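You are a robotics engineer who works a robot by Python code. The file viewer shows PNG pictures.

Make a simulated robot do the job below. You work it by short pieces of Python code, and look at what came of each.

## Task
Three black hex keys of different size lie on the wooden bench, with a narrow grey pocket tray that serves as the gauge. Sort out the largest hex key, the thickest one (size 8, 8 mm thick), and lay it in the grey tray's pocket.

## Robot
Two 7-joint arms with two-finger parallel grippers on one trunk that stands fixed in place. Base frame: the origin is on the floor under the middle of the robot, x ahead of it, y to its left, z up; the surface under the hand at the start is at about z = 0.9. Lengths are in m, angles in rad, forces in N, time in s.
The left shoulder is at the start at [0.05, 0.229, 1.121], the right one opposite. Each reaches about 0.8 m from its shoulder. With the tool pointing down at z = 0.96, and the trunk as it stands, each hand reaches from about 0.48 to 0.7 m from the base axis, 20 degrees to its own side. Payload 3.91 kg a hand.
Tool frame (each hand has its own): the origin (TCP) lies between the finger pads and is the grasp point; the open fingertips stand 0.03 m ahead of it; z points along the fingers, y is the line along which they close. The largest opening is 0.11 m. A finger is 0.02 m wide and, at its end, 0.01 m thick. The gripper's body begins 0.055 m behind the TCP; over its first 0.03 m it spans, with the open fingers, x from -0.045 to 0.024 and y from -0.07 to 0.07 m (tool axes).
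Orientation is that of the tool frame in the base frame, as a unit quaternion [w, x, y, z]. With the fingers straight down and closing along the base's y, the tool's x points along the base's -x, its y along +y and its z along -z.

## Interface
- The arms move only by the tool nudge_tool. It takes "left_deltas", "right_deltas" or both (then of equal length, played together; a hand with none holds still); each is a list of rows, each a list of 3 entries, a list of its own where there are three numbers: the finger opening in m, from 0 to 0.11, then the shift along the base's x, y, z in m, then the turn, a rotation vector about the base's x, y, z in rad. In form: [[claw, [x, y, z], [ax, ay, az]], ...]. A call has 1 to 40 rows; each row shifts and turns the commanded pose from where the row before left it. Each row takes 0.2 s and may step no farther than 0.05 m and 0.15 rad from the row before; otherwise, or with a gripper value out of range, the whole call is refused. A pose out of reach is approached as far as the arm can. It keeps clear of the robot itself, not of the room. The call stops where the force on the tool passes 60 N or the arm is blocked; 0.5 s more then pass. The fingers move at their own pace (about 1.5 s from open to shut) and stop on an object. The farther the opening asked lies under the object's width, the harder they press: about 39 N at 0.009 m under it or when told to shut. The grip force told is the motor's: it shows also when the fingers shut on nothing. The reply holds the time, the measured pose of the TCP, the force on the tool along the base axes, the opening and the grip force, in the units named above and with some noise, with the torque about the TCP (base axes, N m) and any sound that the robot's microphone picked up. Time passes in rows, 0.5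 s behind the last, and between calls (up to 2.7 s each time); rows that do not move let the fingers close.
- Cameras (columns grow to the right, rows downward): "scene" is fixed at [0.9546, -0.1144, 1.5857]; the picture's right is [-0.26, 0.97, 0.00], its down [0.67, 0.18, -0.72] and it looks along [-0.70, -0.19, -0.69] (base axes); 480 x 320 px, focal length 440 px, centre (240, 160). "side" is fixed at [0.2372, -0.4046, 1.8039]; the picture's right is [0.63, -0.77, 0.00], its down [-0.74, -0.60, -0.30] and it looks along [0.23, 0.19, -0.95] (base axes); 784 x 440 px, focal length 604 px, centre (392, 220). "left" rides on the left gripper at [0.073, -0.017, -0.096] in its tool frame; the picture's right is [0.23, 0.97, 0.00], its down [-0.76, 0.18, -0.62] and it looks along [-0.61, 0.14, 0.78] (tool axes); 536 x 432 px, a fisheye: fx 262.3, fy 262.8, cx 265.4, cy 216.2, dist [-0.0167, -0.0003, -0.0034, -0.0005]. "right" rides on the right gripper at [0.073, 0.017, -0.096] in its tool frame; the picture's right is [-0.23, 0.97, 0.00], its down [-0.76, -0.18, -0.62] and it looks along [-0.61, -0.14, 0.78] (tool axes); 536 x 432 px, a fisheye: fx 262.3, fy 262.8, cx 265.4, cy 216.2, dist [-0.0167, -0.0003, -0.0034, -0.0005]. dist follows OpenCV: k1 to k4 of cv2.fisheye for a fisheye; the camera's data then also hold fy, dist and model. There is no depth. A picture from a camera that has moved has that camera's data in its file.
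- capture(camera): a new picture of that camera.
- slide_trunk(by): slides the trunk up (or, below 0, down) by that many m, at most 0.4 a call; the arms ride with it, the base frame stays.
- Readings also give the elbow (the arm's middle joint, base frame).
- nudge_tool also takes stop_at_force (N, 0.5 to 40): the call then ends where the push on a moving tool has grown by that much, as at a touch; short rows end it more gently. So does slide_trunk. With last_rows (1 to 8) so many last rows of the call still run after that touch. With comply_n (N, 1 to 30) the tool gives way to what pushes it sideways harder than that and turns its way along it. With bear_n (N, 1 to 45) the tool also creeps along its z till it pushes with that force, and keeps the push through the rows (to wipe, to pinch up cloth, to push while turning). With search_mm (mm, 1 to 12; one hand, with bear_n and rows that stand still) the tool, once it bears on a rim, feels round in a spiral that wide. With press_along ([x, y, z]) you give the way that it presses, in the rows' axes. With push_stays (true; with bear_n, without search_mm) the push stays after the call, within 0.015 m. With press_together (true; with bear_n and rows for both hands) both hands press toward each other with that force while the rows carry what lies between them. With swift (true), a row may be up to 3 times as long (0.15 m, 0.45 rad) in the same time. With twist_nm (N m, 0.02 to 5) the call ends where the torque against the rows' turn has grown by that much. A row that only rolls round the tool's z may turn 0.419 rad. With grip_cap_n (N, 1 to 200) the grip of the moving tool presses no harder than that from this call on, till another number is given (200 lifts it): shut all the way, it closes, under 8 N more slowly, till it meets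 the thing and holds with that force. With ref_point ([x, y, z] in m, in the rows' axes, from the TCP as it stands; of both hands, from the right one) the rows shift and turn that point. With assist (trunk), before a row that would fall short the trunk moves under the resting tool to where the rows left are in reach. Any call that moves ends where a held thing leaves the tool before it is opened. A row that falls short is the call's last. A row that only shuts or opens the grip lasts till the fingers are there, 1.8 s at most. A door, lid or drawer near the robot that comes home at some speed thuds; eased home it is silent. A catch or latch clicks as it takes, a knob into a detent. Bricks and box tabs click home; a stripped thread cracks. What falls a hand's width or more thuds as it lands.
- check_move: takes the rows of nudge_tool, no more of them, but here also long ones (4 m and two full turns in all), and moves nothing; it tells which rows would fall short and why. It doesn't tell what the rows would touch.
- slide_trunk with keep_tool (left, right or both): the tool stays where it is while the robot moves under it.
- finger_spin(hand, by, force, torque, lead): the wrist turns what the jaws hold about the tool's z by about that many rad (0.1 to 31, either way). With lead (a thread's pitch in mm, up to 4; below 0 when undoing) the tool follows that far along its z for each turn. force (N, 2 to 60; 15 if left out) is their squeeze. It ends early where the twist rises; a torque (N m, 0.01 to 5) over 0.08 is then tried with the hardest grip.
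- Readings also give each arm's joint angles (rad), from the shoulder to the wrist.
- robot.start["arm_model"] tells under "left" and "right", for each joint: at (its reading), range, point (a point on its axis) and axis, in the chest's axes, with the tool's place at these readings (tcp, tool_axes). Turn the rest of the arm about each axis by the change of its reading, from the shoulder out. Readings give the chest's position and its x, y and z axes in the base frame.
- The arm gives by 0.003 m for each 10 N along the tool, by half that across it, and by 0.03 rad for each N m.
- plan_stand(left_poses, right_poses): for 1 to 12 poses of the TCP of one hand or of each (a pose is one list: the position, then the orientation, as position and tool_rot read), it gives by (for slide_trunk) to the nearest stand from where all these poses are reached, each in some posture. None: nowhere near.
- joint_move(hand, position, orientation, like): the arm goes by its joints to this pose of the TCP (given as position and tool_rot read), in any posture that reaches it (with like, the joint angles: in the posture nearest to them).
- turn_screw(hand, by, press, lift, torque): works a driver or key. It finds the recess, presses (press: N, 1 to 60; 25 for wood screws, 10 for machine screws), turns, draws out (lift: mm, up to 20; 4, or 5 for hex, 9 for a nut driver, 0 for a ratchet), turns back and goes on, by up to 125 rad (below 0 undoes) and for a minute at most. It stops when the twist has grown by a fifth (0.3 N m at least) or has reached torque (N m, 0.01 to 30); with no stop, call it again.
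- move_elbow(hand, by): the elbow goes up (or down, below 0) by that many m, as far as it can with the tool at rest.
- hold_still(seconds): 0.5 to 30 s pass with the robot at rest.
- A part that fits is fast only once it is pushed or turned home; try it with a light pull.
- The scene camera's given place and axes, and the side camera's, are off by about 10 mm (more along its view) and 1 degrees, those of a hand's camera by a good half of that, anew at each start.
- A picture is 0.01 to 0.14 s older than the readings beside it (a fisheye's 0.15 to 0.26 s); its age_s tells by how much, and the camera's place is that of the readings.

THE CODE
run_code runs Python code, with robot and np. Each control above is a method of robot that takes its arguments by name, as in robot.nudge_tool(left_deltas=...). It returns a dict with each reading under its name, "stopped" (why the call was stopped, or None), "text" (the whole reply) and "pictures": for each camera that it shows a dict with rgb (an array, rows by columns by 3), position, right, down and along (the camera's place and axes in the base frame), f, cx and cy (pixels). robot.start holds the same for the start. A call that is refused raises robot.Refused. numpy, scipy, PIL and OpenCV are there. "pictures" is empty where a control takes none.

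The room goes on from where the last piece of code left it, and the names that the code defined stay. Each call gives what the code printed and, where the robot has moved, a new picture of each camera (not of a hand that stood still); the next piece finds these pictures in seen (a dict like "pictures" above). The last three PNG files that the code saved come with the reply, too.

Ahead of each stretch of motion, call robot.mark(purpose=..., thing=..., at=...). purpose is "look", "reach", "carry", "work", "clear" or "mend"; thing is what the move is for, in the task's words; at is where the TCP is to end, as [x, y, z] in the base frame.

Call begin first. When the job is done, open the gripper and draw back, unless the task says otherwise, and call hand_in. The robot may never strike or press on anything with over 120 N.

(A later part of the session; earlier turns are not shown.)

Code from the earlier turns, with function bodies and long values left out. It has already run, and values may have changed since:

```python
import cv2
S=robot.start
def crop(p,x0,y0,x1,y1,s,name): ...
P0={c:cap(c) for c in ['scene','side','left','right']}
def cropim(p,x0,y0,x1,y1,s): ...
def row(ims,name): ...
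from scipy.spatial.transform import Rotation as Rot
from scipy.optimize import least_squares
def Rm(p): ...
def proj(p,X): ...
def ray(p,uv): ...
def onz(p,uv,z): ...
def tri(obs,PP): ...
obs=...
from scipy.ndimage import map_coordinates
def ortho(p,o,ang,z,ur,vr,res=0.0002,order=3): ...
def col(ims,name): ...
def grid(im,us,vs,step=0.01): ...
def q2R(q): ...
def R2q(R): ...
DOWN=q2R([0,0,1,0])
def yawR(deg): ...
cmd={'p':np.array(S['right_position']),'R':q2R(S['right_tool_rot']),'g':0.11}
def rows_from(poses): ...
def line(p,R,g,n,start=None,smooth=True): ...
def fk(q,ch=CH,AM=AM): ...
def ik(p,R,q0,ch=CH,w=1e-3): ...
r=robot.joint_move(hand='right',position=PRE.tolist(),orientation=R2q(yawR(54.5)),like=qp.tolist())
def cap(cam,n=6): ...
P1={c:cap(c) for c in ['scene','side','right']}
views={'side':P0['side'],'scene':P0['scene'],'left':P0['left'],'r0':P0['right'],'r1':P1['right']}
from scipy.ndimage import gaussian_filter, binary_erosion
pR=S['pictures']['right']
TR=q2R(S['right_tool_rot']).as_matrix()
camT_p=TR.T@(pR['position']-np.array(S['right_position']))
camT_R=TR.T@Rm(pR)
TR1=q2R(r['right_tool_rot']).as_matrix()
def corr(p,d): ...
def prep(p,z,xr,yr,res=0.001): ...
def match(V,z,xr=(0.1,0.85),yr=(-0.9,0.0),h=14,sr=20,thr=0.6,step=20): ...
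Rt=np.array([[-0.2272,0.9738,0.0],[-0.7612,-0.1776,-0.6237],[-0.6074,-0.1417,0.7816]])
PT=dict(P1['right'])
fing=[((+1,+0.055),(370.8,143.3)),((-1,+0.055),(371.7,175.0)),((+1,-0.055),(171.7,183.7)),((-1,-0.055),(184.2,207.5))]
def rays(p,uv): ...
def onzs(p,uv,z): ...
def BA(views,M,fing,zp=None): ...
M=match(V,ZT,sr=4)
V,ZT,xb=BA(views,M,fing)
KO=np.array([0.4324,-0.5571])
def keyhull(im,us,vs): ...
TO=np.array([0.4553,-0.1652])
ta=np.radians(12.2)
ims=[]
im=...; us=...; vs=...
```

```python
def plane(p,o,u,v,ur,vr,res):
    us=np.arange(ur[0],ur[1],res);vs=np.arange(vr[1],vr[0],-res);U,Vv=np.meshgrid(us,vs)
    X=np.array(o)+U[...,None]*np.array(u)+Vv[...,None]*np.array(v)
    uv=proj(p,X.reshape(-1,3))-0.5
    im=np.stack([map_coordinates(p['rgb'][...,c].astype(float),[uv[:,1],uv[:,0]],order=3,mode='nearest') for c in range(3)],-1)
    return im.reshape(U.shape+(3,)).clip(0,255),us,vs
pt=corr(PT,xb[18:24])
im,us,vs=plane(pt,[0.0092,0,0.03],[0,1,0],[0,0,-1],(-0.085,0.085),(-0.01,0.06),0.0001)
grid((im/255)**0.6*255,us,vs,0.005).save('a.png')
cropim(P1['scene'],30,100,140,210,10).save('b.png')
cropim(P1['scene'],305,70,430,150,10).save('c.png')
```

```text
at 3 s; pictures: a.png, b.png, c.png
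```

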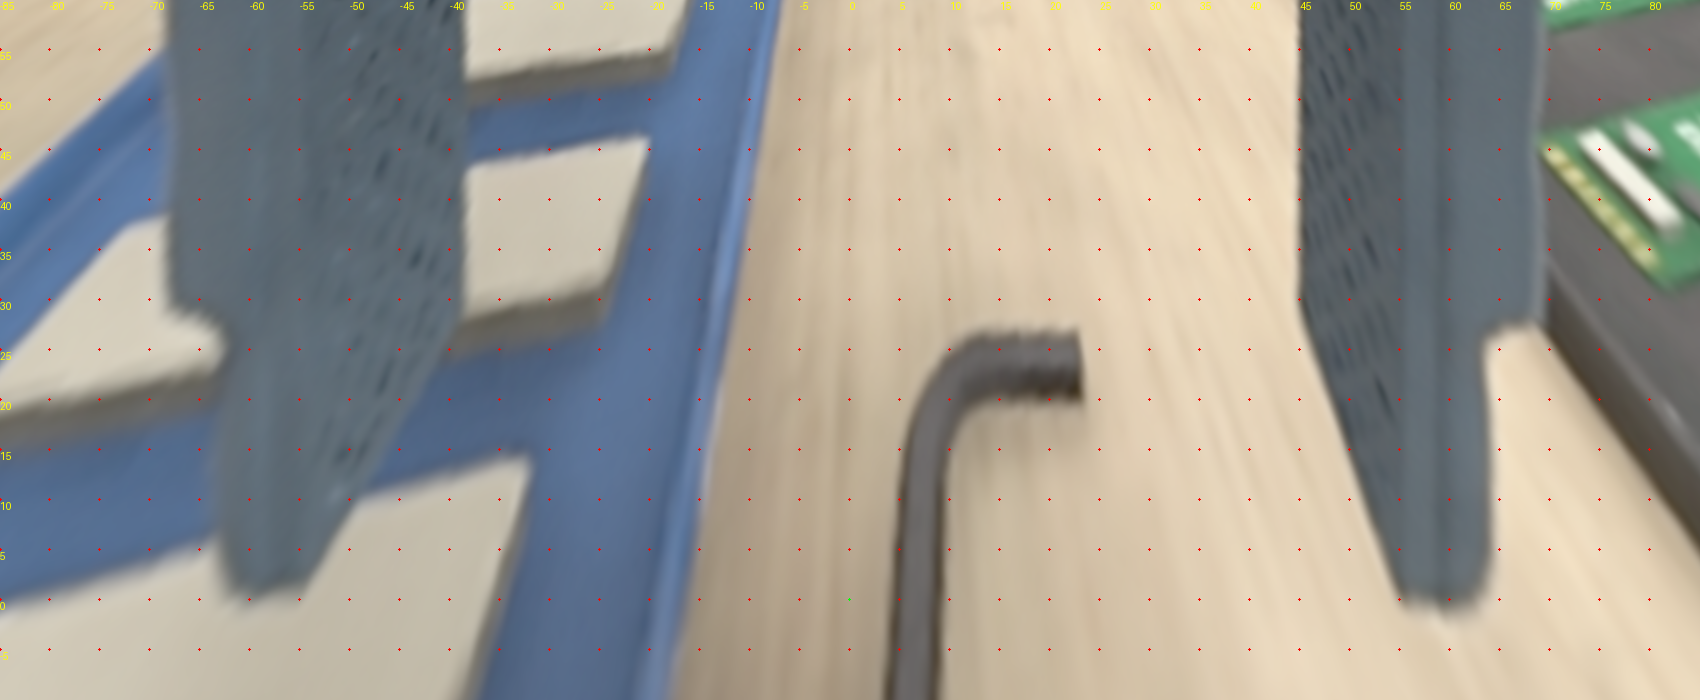

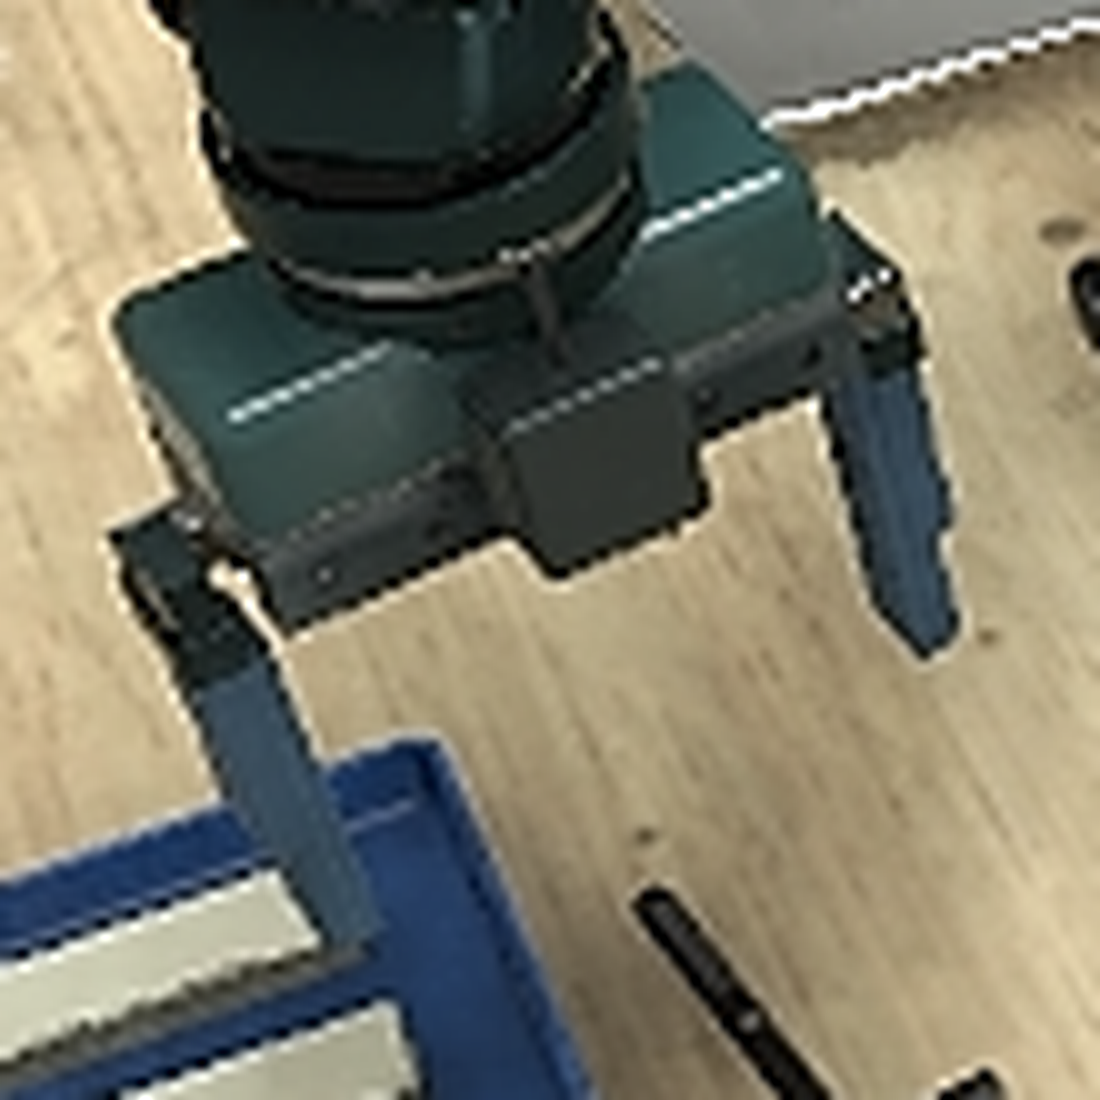

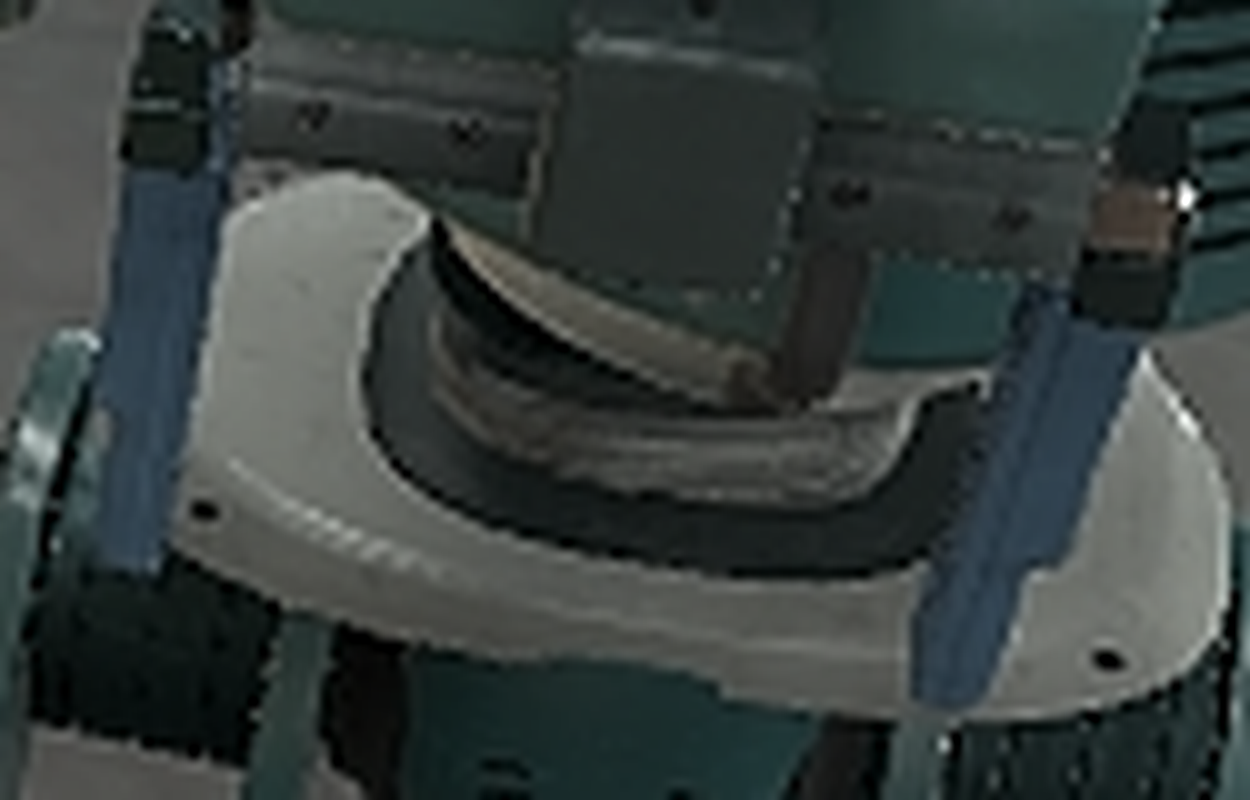

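```python
def go(poses,**kw):
    rows=rows_from(poses);r=robot.nudge_tool(right_deltas=rows,**kw)
    cmd.update(p=poses[-1][0].copy(),R=poses[-1][1],g=poses[-1][2])
    print('stopped',r['stopped'],'| cmd',cmd['p'],np.array(R2q(cmd['R'])))
    print('\n'.join(l for l in r['text'].split('\n') if not l.startswith(('left','chest axes','trunk'))))
    return r
ka=np.radians(54.7);ku=np.array([np.cos(ka),np.sin(ka),0]);kv=np.array([-ku[1],ku[0],0])
G=np.r_[KO,0]+0.0195*ku-0.0002*kv
robot.mark(purpose='reach',thing='largest hex key',at=[G[0],G[1],ZT+0.0307])
ps=line([G[0],G[1],0.956],yawR(54.7),0.028,7)
ps=[(p,R,0.028) for p,R,g in ps]
r=go(ps)
P2={'right':cap('right')}
```

```text
stopped None | cmd [ 0.4438 -0.5413  0.956 ] [ 0.     -0.4594  0.8882  0.    ]
t: 4.6
right_position: [0.444, -0.542, 0.9546]
right_tool_rot: [0.0, -0.458, 0.889, 0.0]
right_contact_force: [0.0, 0.4, 0.4]
right_moment: [0.01, 0.02, 0.03]
right_grip_width: 0.0285
right_finger_force: 0.1
right_joint angles: [1.508, 1.326, -1.414, 1.34, 1.536, -1.66, -0.941]
right_elbow: [0.1475, -0.5212, 1.1194]
right joints allow a turn about the tool's z of: [3.84, -1.92]
chest position: [0.0007, 0.0004, 1.1223]
at 5 s; pictures: scene, right, side
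```

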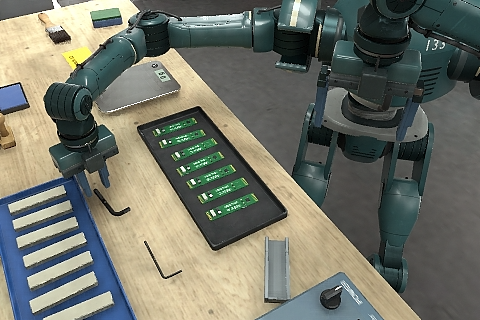

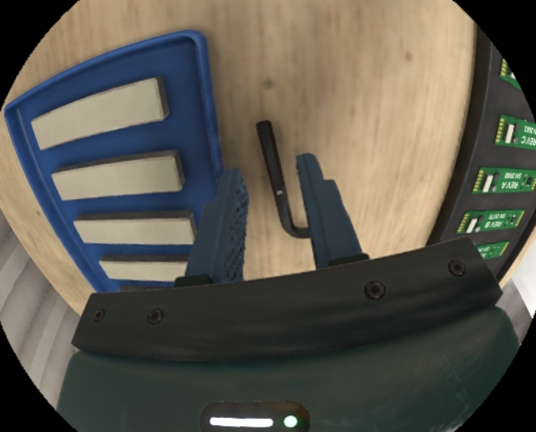

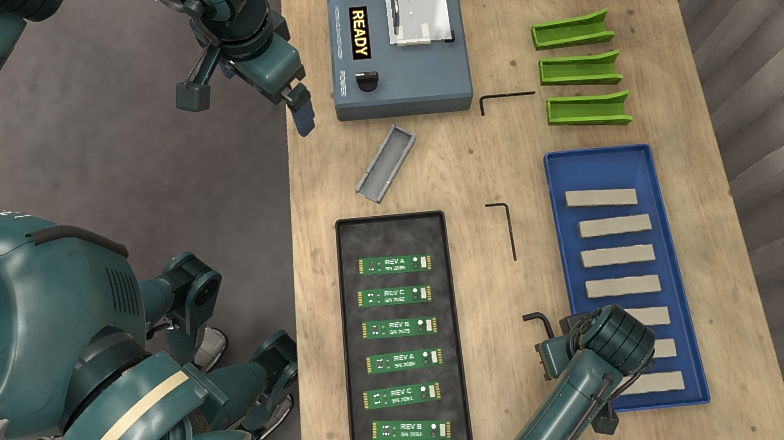

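```python
views['r2']=P2['right'];V['r2']=corr(P2['right'],xb[18:24])
M=match(V,ZT,sr=4);print()
V,ZT,xb=BA(views,M,fing)
def toolpose(v):
    pt=corr(PT,xb[18:24]);R=Rm(v)@Rm(pt).T;return v['position']-R@pt['position'],Rot.from_matrix(R)
for k in ['r0','r1','r2']:
    tp,tR=toolpose(V[k]);print(k,tp,(tR*DOWN.inv()).as_euler('xyz',degrees=True))
im,us,vs=ortho(V['r2'],tp,np.radians(54.7),ZT+0.004,(-0.03,0.09),(-0.045,0.04),0.0001)
grid((im/255)**0.7*255,us,vs).save('a.png')
cropim(P2['right'],200,110,370,250,8).save('b.png')
```

```text
side scene 138; side left 97; side r0 87; side r1 65; side r2 4; scene left 92; scene r0 246; scene r1 50; scene r2 29; left r0 78; left r1 37; left r2 9; r0 r1 49; r0 r2 28; r1 r2 22; 
[[ 0.0036 -0.0017  0.0018 -0.0048 -0.013  -0.0079]
 [ 0.0085 -0.008  -0.0027 -0.0097  0.0036 -0.0045]
 [-0.0015  0.0046 -0.0001  0.0099  0.0056  0.006 ]
 [-0.0036  0.0008  0.0075 -0.0004  0.0039 -0.0035]]
sd right [0.0005 0.0007 0.001  0.0013 0.0025 0.0026]
z 0.8977519399000242 0.0013912931180069604 finger [0.0003 0.0001] [ 0.0999  0.3837 -0.2773 -1.1418  0.2259 -0.3956  0.0924  1.434 ]
[[-0.     -0.0004  0.0001 -0.0017 -0.0014 -0.0015]
 [ 0.0005 -0.0015  0.0005  0.0023  0.0014  0.0018]
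 [-0.0007  0.0017 -0.0006 -0.0003  0.      0.0002]]
{('side', 'scene'): 0.07, ('side', 'left'): 0.12, ('side', 'r0'): 0.1, ('side', 'r1'): 0.13, ('side', 'r2'): 0.1, ('scene', 'left'): 0.11, ('scene', 'r0'): 0.08, ('scene', 'r1'): 0.1, ('scene', 'r2'): 0.12, ('left', 'r0'): 0.12, ('left', 'r1'): 0.16, ('left', 'r2'): 0.22, ('r0', 'r1'): 0.08, ('r0', 'r2'): 0.15, ('r1', 'r2'): 0.15}
r0 [ 0.2985 -0.4585  1.1099] [-0.1028  0.0976  0.0049]
r1 [ 0.4563 -0.5293  1.0091] [ 0.2244 -0.0506 54.4264]
r2 [ 0.4448 -0.5404  0.9572] [ 0.0116 -0.1323 54.5457]
at 5 s; pictures: a.png, b.png
```

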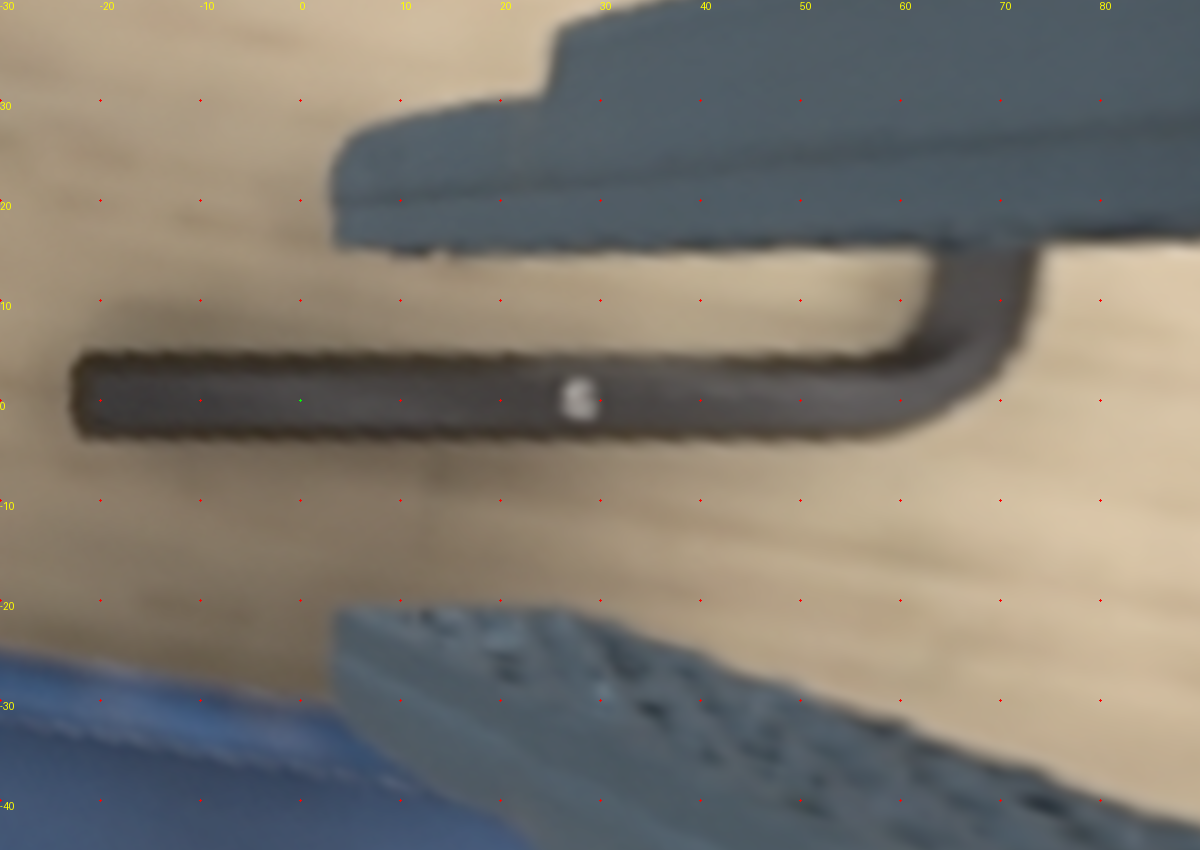

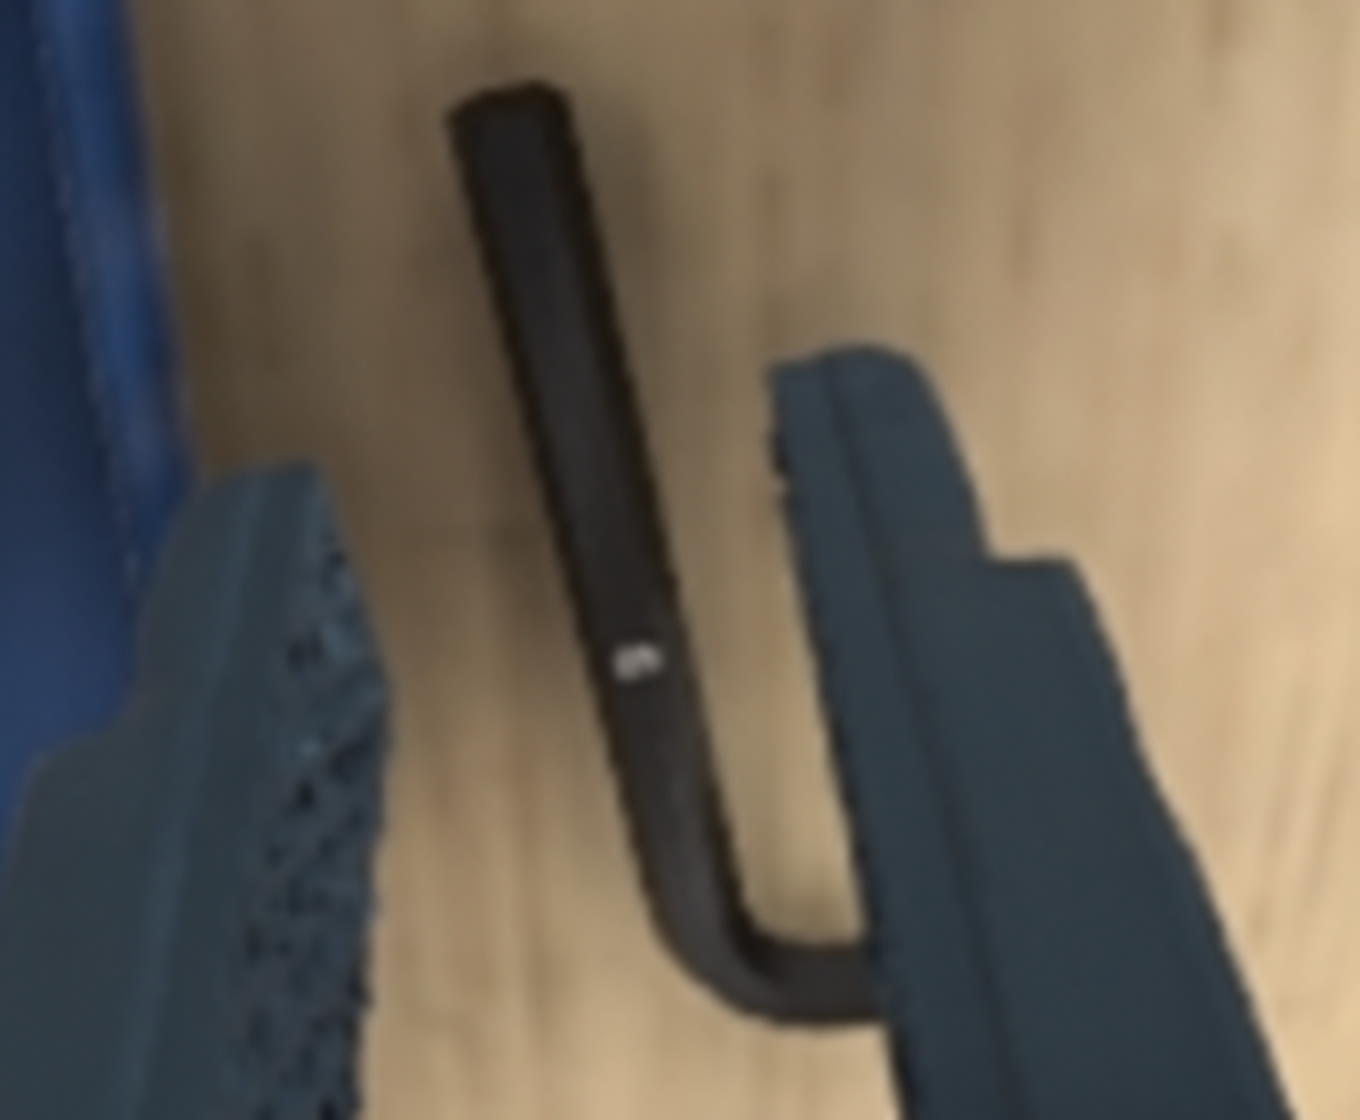

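```python
def rep_tool(p):
    R=Rm(p)@Rm(PT).T;return p['position']-R@PT['position'],(Rot.from_matrix(R)*DOWN.inv()).as_euler('xyz',degrees=True)
for k in ['r0','r1','r2']:print(k,rep_tool(views[k]))
print('seen',rep_tool(seen['right']))
for i in range(3):
    p=robot.capture(camera='right')['pictures']['right'];print(rep_tool(p),p['age_s'])
a=cv2.cvtColor(seen['right']['rgb'],cv2.COLOR_RGB2GRAY).astype(np.float32)[20:160,40:300]
for q in (P2['right'],p):
    b=cv2.cvtColor(q['rgb'],cv2.COLOR_RGB2GRAY).astype(np.float32)[20:160,40:300]
    print(cv2.findTransformECC(a,b,np.eye(2,3,dtype=np.float32),cv2.MOTION_TRANSLATION))
```

```text
r0 (array([ 0.2986, -0.4584,  1.1102]), array([ 0.0351,  0.1669, -0.0114]))
r1 (array([ 0.4576, -0.5291,  1.0106]), array([ 0.0688, -0.1512, 54.4576]))
r2 (array([ 0.4436, -0.5405,  0.9556]), array([ 0.0084, -0.1141, 54.5522]))
seen (array([ 0.4436, -0.5405,  0.9556]), array([ 0.0084, -0.1141, 54.5522]))
(array([ 0.4436, -0.5405,  0.9556]), array([ 0.0084, -0.1141, 54.5522])) 0.203
(array([ 0.4436, -0.5405,  0.9556]), array([ 0.0084, -0.1141, 54.5522])) 0.203
(array([ 0.4436, -0.5405,  0.9556]), array([ 0.0084, -0.1141, 54.5522])) 0.203
(0.9999757459515322, array([[ 1.    ,  0.    , -0.0034],
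       [ 0.    ,  1.    ,  0.0013]], dtype=float32))
(0.9999632757853895, array([[ 1.    ,  0.    , -0.0075],
       [ 0.    ,  1.    , -0.0002]], dtype=float32))
at 5 s; pictures: none, as the robot has not moved
```

```python
robot.mark(purpose='reach',thing='largest hex key',at=[G[0],G[1],0.9295])
sh=-0.001*ku+0.0003*kv
dz=[-0.005,-0.005,-0.005,-0.004,-0.003,-0.002]+[-0.001]*7
rows=[[0.028,[sh[0]/4*(i<4),sh[1]/4*(i<4),d],[0,0,0]] for i,d in enumerate(dz)]+[[0.028,[0,0,0.001],[0,0,0]]]
r=robot.nudge_tool(right_deltas=rows,stop_at_force=2.5,last_rows=1)
def show(r): print('stopped',r['stopped']);print('\n'.join(l for l in r['text'].split('\n') if not l.startswith(('left','chest axes','trunk'))))
show(r)
P3={'right':cap('right')};print(rep_tool(P3['right']))
```

```text
stopped None
t: 7.3
right_position: [0.4437, -0.5417, 0.93]
right_tool_rot: [0.0, -0.458, 0.889, 0.0]
right_contact_force: [-0.2, 0.0, -0.7]
right_moment: [0.01, 0.02, 0.01]
right_grip_width: 0.0285
right_finger_force: 0.0
right_joint angles: [1.454, 1.33, -1.426, 1.342, 1.538, -1.593, -0.942]
right_elbow: [0.1437, -0.5238, 1.1139]
right joints allow a turn about the tool's z of: [3.84, -1.92]
a touch in row 10; it went on from row 14
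chest position: [0.0007, 0.0004, 1.1223]
(array([ 0.4432, -0.5412,  0.9295]), array([ 0.0377, -0.0764, 54.5765]))
at 7 s; pictures: scene, right, side
```

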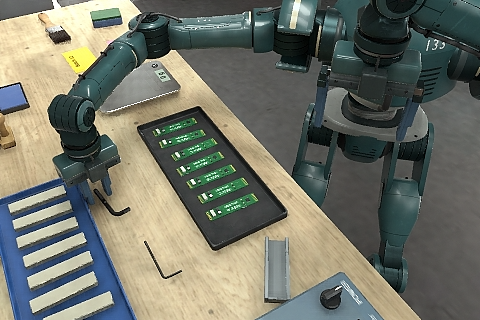

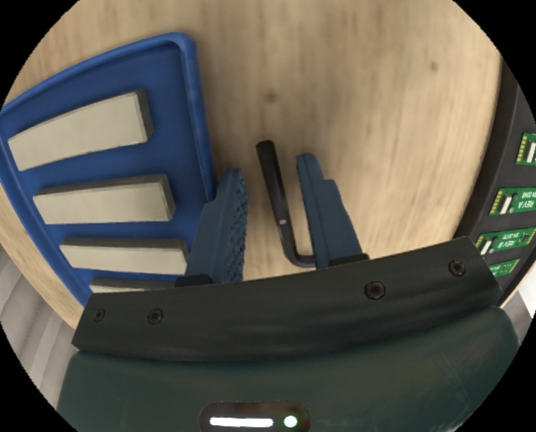

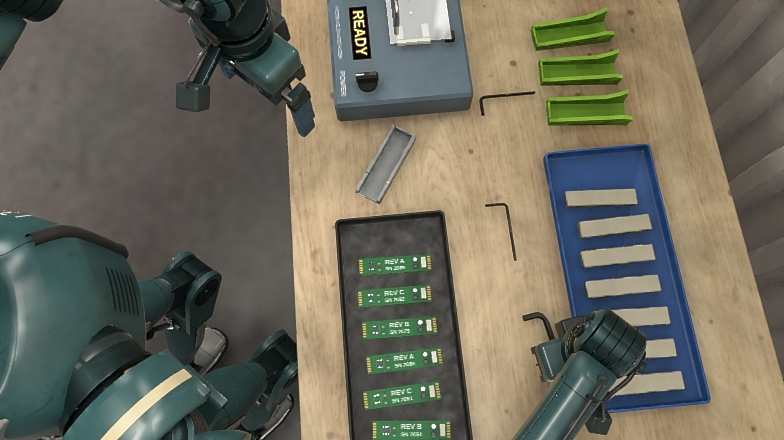

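```python
robot.mark(purpose='reach',thing='largest hex key',at=[0.4432,-0.5417,0.9298])
r=robot.nudge_tool(right_deltas=[[0.0,[0,0,0],[0,0,0]]],grip_cap_n=25)
show(r)
P4={c:cap(c) for c in ['right','scene','side']};print(rep_tool(P4['right']))
row([cropim(P3['right'],220,125,370,285,6),cropim(P4['right'],220,125,370,285,6)],'a.png')
```

```text
stopped None
t: 8.5
right_position: [0.4437, -0.5418, 0.93]
right_tool_rot: [0.0, -0.458, 0.889, 0.0]
right_contact_force: [0.8, -0.1, -0.4]
right_mean force: [-0.3, 0.08, 0.02]
right_moment: [-0.01, -0.02, -0.02]
right_grip_width: 0.0079
right_finger_force: 28.0
right_joint angles: [1.454, 1.33, -1.426, 1.342, 1.538, -1.593, -0.942]
right_elbow: [0.1437, -0.5238, 1.1139]
right joints allow a turn about the tool's z of: [3.84, -1.92]
chest position: [0.0007, 0.0004, 1.1223]
(array([ 0.4431, -0.5413,  0.9294]), array([ 0.0338, -0.0929, 54.565 ]))
at 9 s; pictures: scene, right, side, a.png
```

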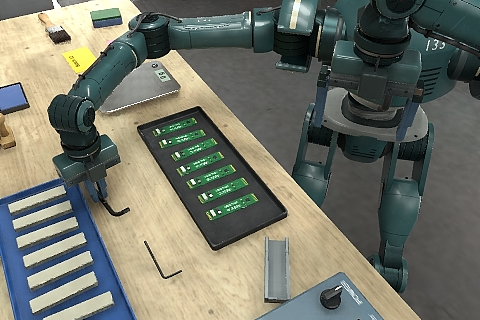

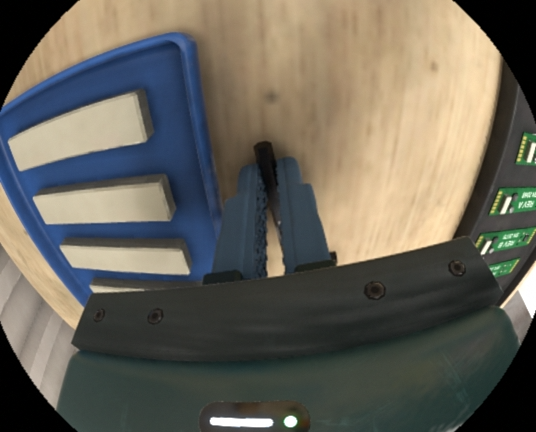

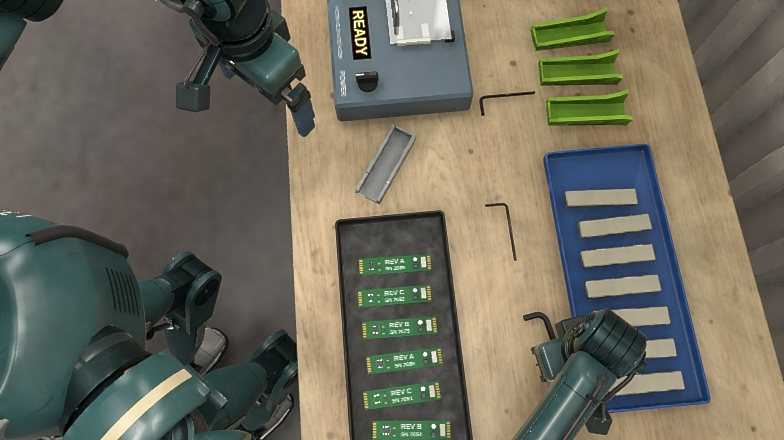

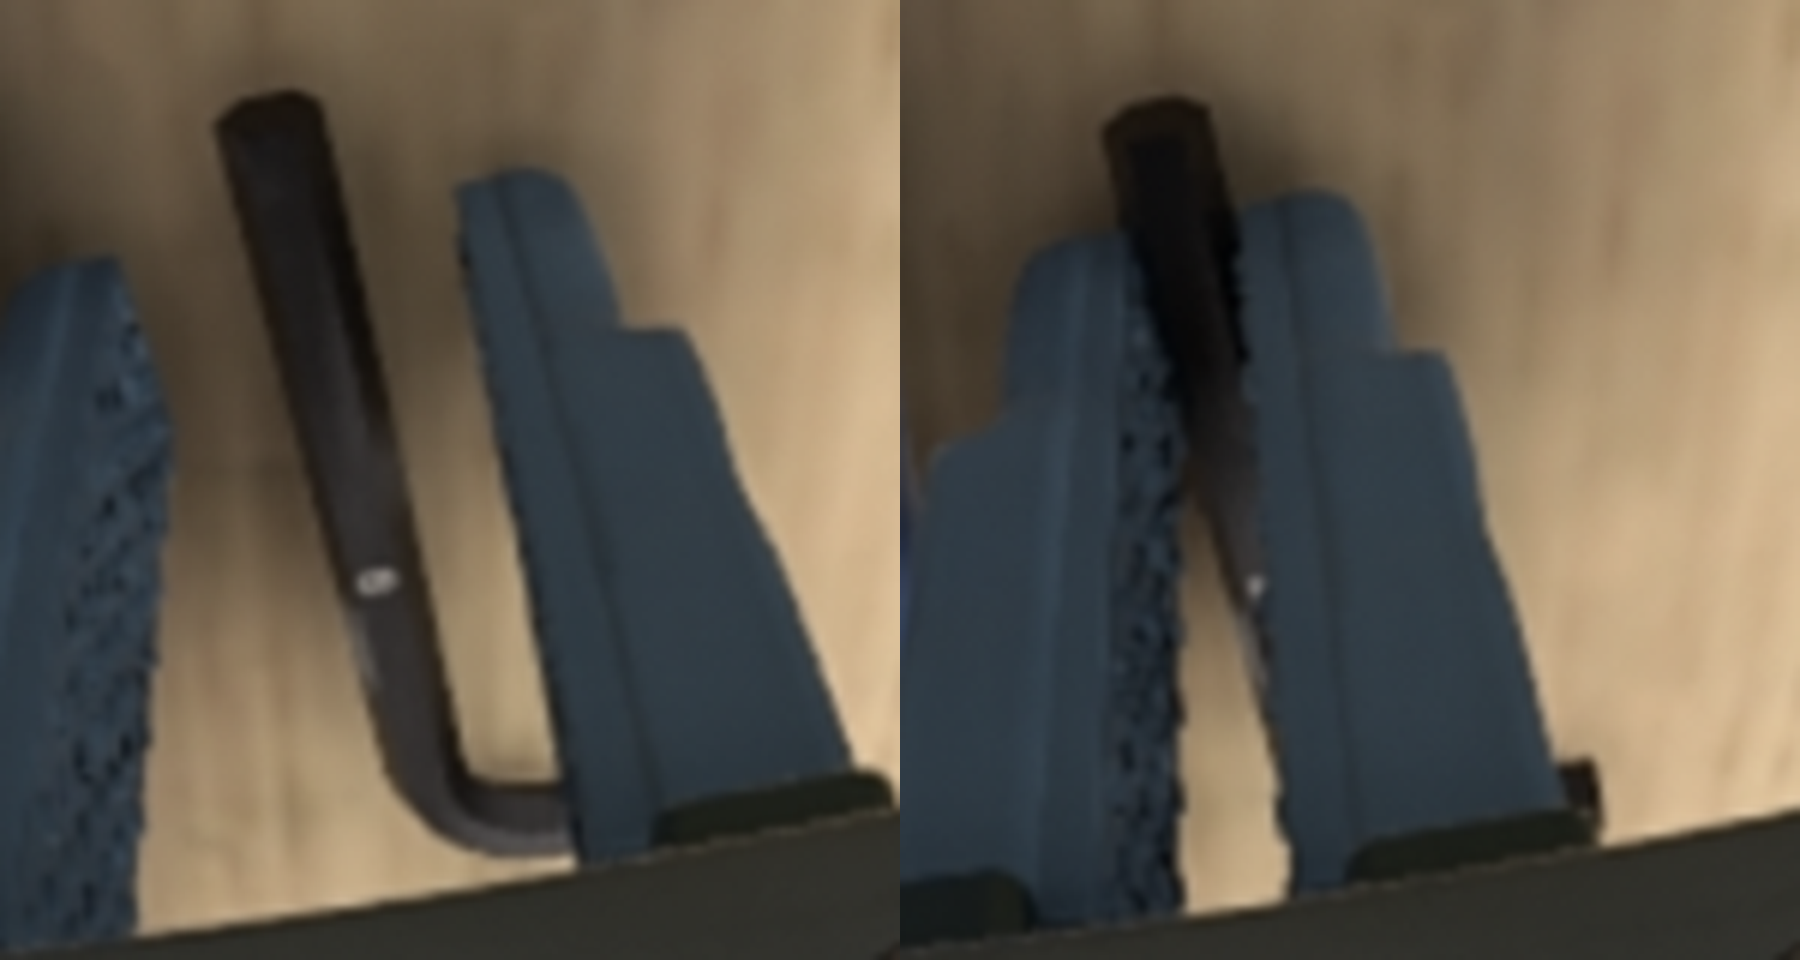

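```python
cmd.update(p=np.array([G[0]+sh[0],G[1]+sh[1],0.9297]),R=yawR(54.7),g=0.0)
ta=np.radians(12.1);tu=np.array([np.cos(ta),np.sin(ta),0]);tv=np.array([-tu[1],tu[0],0]);ZF=0.902
TCPk=np.array([0.0213,0.0,0.0266])
def keypose(pk,uvh,th,pitch,roll):
    Rk=Rot.from_euler('ZYX',[np.degrees(ta)-th,pitch,roll],degrees=True)
    W=np.r_[TO,ZF]+uvh[0]*tu+uvh[1]*tv+[0,0,uvh[2]]
    return W+Rk.apply(TCPk-np.array(pk)),Rk*DOWN
HP,HR=keypose([0.0213,0,0],[0.040,0.0045,0.040],17,9,10);print(HP)
def bez(ctrl,R,g,n,r0=0.12,r1=0.92):
    from math import comb
    C=np.array(ctrl);m=len(C)-1;ts=np.linspace(0,1,400)
    B=sum(comb(m,i)*((1-ts)**(m-i)*ts**i)[:,None]*C[i] for i in range(m+1))
    L=np.r_[0,np.cumsum(np.linalg.norm(np.diff(B,axis=0),axis=1))];L/=L[-1]
    rv=(R*cmd['R'].inv()).as_rotvec();o=[]
    for i in range(1,n+1):
        s=(1-np.cos(np.pi*i/n))/2;k=np.clip((s-r0)/(r1-r0),0,1);k=0.5*k+0.5*(3*k*k-2*k**3)
        o.append((np.array([np.interp(s,L,B[:,j]) for j in range(3)]),Rot.from_rotvec(rv*k)*cmd['R'],g))
    return o
p0=cmd['p']
carry=bez([p0,p0+[0,0,0.07],p0+[0.005,0.02,0.09],HP+[-0.005,-0.05,0.04],HP],HR,0.0,20,0.06,0.97)
for p,R,g in carry:print(p,(R*DOWN.inv()).as_euler('ZYX',degrees=True).round(1))
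rows=rows_from(carry);print(max(np.linalg.norm(x[1]) for x in rows),max(np.linalg.norm(x[2]) for x in rows))
e1=keypose([0.0213,0,0],[0.040,0.0045,0.015],17,9,20);e2=keypose([0.0213,0,0],[0.040,0.0045,0.016],17,10,0)
print(robot.check_move(right_deltas=rows_from(carry+[e1+(0.0,),e2+(0.0,)]))['text'])
q=np.array(r['right_joint angles'])
for p,R,g in carry[10:]+[e2+(0,)]:
    q,e=ik(p,R,q);pts=fk(q)[2];print(pts[5],pts[3],q.round(2))
B=onz(V['side'],(339,120.5),0.899);d=ray(V['side'],(335.5,104));print('box corner',B,V['side']['position']+d*np.linalg.norm((B-V['side']['position'])[:2])/np.linalg.norm(d[:2]))
```

```text
[ 0.4972 -0.1574  0.9679]
[ 0.443  -0.5419  0.9324] [54.7  0.   0. ]
[ 0.4431 -0.5417  0.9403] [54.7  0.   0. ]
[ 0.4434 -0.5401  0.9532] [54.7  0.   0. ]
[ 0.4445 -0.5334  0.9696] [53.4  0.1  0.3]
[ 0.4471 -0.5172  0.9841] [51.1  0.2  0.8]
[ 0.4507 -0.4934  0.9936] [47.8  0.4  1.6]
[ 0.4549 -0.4653  0.9993] [43.5  0.8  2.5]
[ 0.4595 -0.4343  1.0024] [38.3  1.3  3.6]
[ 0.4642 -0.4015  1.0037] [32.4  2.1  4.8]
[ 0.469  -0.3679  1.0035] [26.  3.  6.]
[ 0.4737 -0.3343  1.0021] [19.6  4.   7.1]
[ 0.4783 -0.3016  0.9997] [13.6  5.1  8. ]
[ 0.4825 -0.2705  0.9965] [8.2 6.2 8.7]
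[ 0.4864 -0.242   0.9926] [3.7 7.1 9.2]
[ 0.4898 -0.2167  0.9882] [0.2 7.9 9.6]
[ 0.4926 -0.1953  0.9833] [-2.3  8.4  9.8]
[ 0.4947 -0.1784  0.9782] [-4.   8.8  9.9]
[ 0.4962 -0.1664  0.9734] [-4.9  9.  10. ]
[ 0.4969 -0.1595  0.9694] [-4.9  9.  10. ]
[ 0.4972 -0.1574  0.9679] [-4.9  9.  10. ]
0.03396418241477179 0.11538124611651442
every row is in reach
[ 0.4941 -0.3518  1.1902] [ 0.2293 -0.4819  1.1321] [ 1.61  1.02 -1.41  1.54  1.73 -1.81  0.22]
[ 0.5008 -0.3232  1.1871] [ 0.2445 -0.4703  1.1316] [ 1.61  0.95 -1.42  1.54  1.75 -1.79  0.39]
[ 0.5067 -0.296   1.1832] [ 0.2589 -0.458   1.1306] [ 1.6   0.89 -1.42  1.54  1.77 -1.76  0.55]
[ 0.5116 -0.2708  1.1787] [ 0.2719 -0.4455  1.1293] [ 1.59  0.84 -1.42  1.53  1.79 -1.74  0.68]
[ 0.5156 -0.2482  1.1738] [ 0.2832 -0.4333  1.1277] [ 1.59  0.78 -1.43  1.52  1.79 -1.71  0.78]
[ 0.5187 -0.2287  1.1685] [ 0.2925 -0.4221  1.1258] [ 1.58  0.74 -1.43  1.51  1.79 -1.69  0.86]
[ 0.521  -0.2131  1.1632] [ 0.2997 -0.4127  1.1237] [ 1.57  0.7  -1.44  1.5   1.79 -1.66  0.91]
[ 0.5225 -0.2018  1.1582] [ 0.3047 -0.4058  1.1217] [ 1.56  0.67 -1.44  1.49  1.79 -1.65  0.94]
[ 0.5233 -0.1949  1.1543] [ 0.3076 -0.4015  1.1202] [ 1.56  0.65 -1.45  1.49  1.78 -1.64  0.95]
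[ 0.5235 -0.1927  1.1527] [ 0.3084 -0.4002  1.1195] [ 1.55  0.65 -1.45  1.48  1.78 -1.64  0.95]
[ 0.531  -0.1556  1.1313] [ 0.3242 -0.3736  1.1206] [ 1.57  0.55 -1.53  1.43  1.71 -1.71  0.98]
box corner [ 0.5284 -0.0396  0.899 ] [ 0.5283 -0.0395  0.9557]
at 9 s; pictures: scene, side
```

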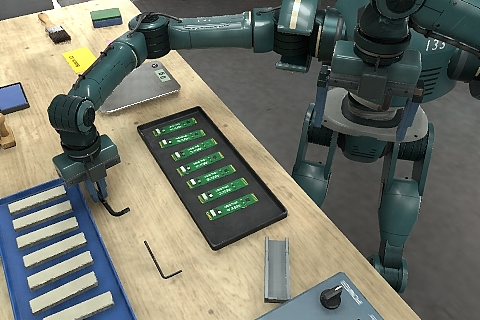

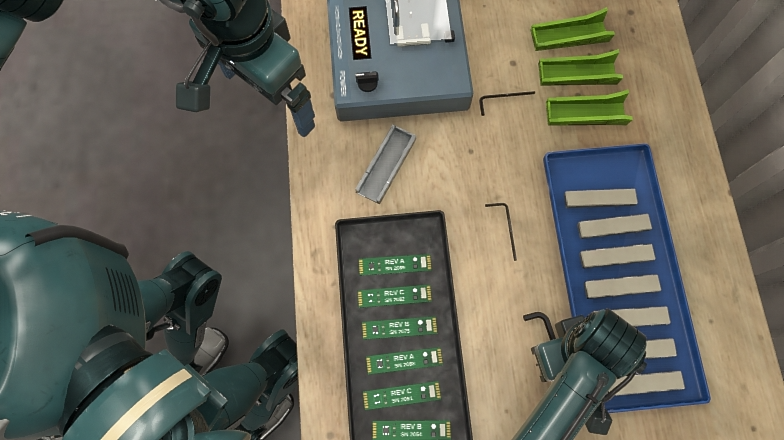

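```python
robot.mark(purpose='carry',thing='largest hex key',at=HP.tolist())
r=go(carry)
P5={c:cap(c) for c in ['right','scene','side','left']};print(rep_tool(P5['right']))
cropim(P5['right'],190,80,400,290,6).save('a.png')
row([cropim(P5['scene'],240,205,320,315,8),cropim(P5['left'],150,90,240,200,8)],'b.png')
```

```text
stopped None | cmd [ 0.4972 -0.1574  0.9679] [-0.0744  0.0493  0.9919  0.0901]
t: 13.0
right_position: [0.4969, -0.1592, 0.9674]
right_tool_rot: [-0.075, 0.051, 0.992, 0.091]
right_contact_force: [0.6, -0.8, -0.1]
right_moment: [0.02, -0.01, -0.01]
right_grip_width: 0.0079
right_finger_force: 27.6
right_joint angles: [1.504, 0.651, -1.375, 1.494, 1.738, -1.67, 0.963]
right_elbow: [0.3098, -0.4016, 1.107]
right joints allow a turn about the tool's z of: [2.094, -3.84]
chest position: [0.0007, 0.0004, 1.1227]
(array([ 0.4976, -0.1591,  0.9695]), array([10.1925,  9.0021, -4.9594]))
at 13 s; pictures: scene, right, side, a.png, b.png
```

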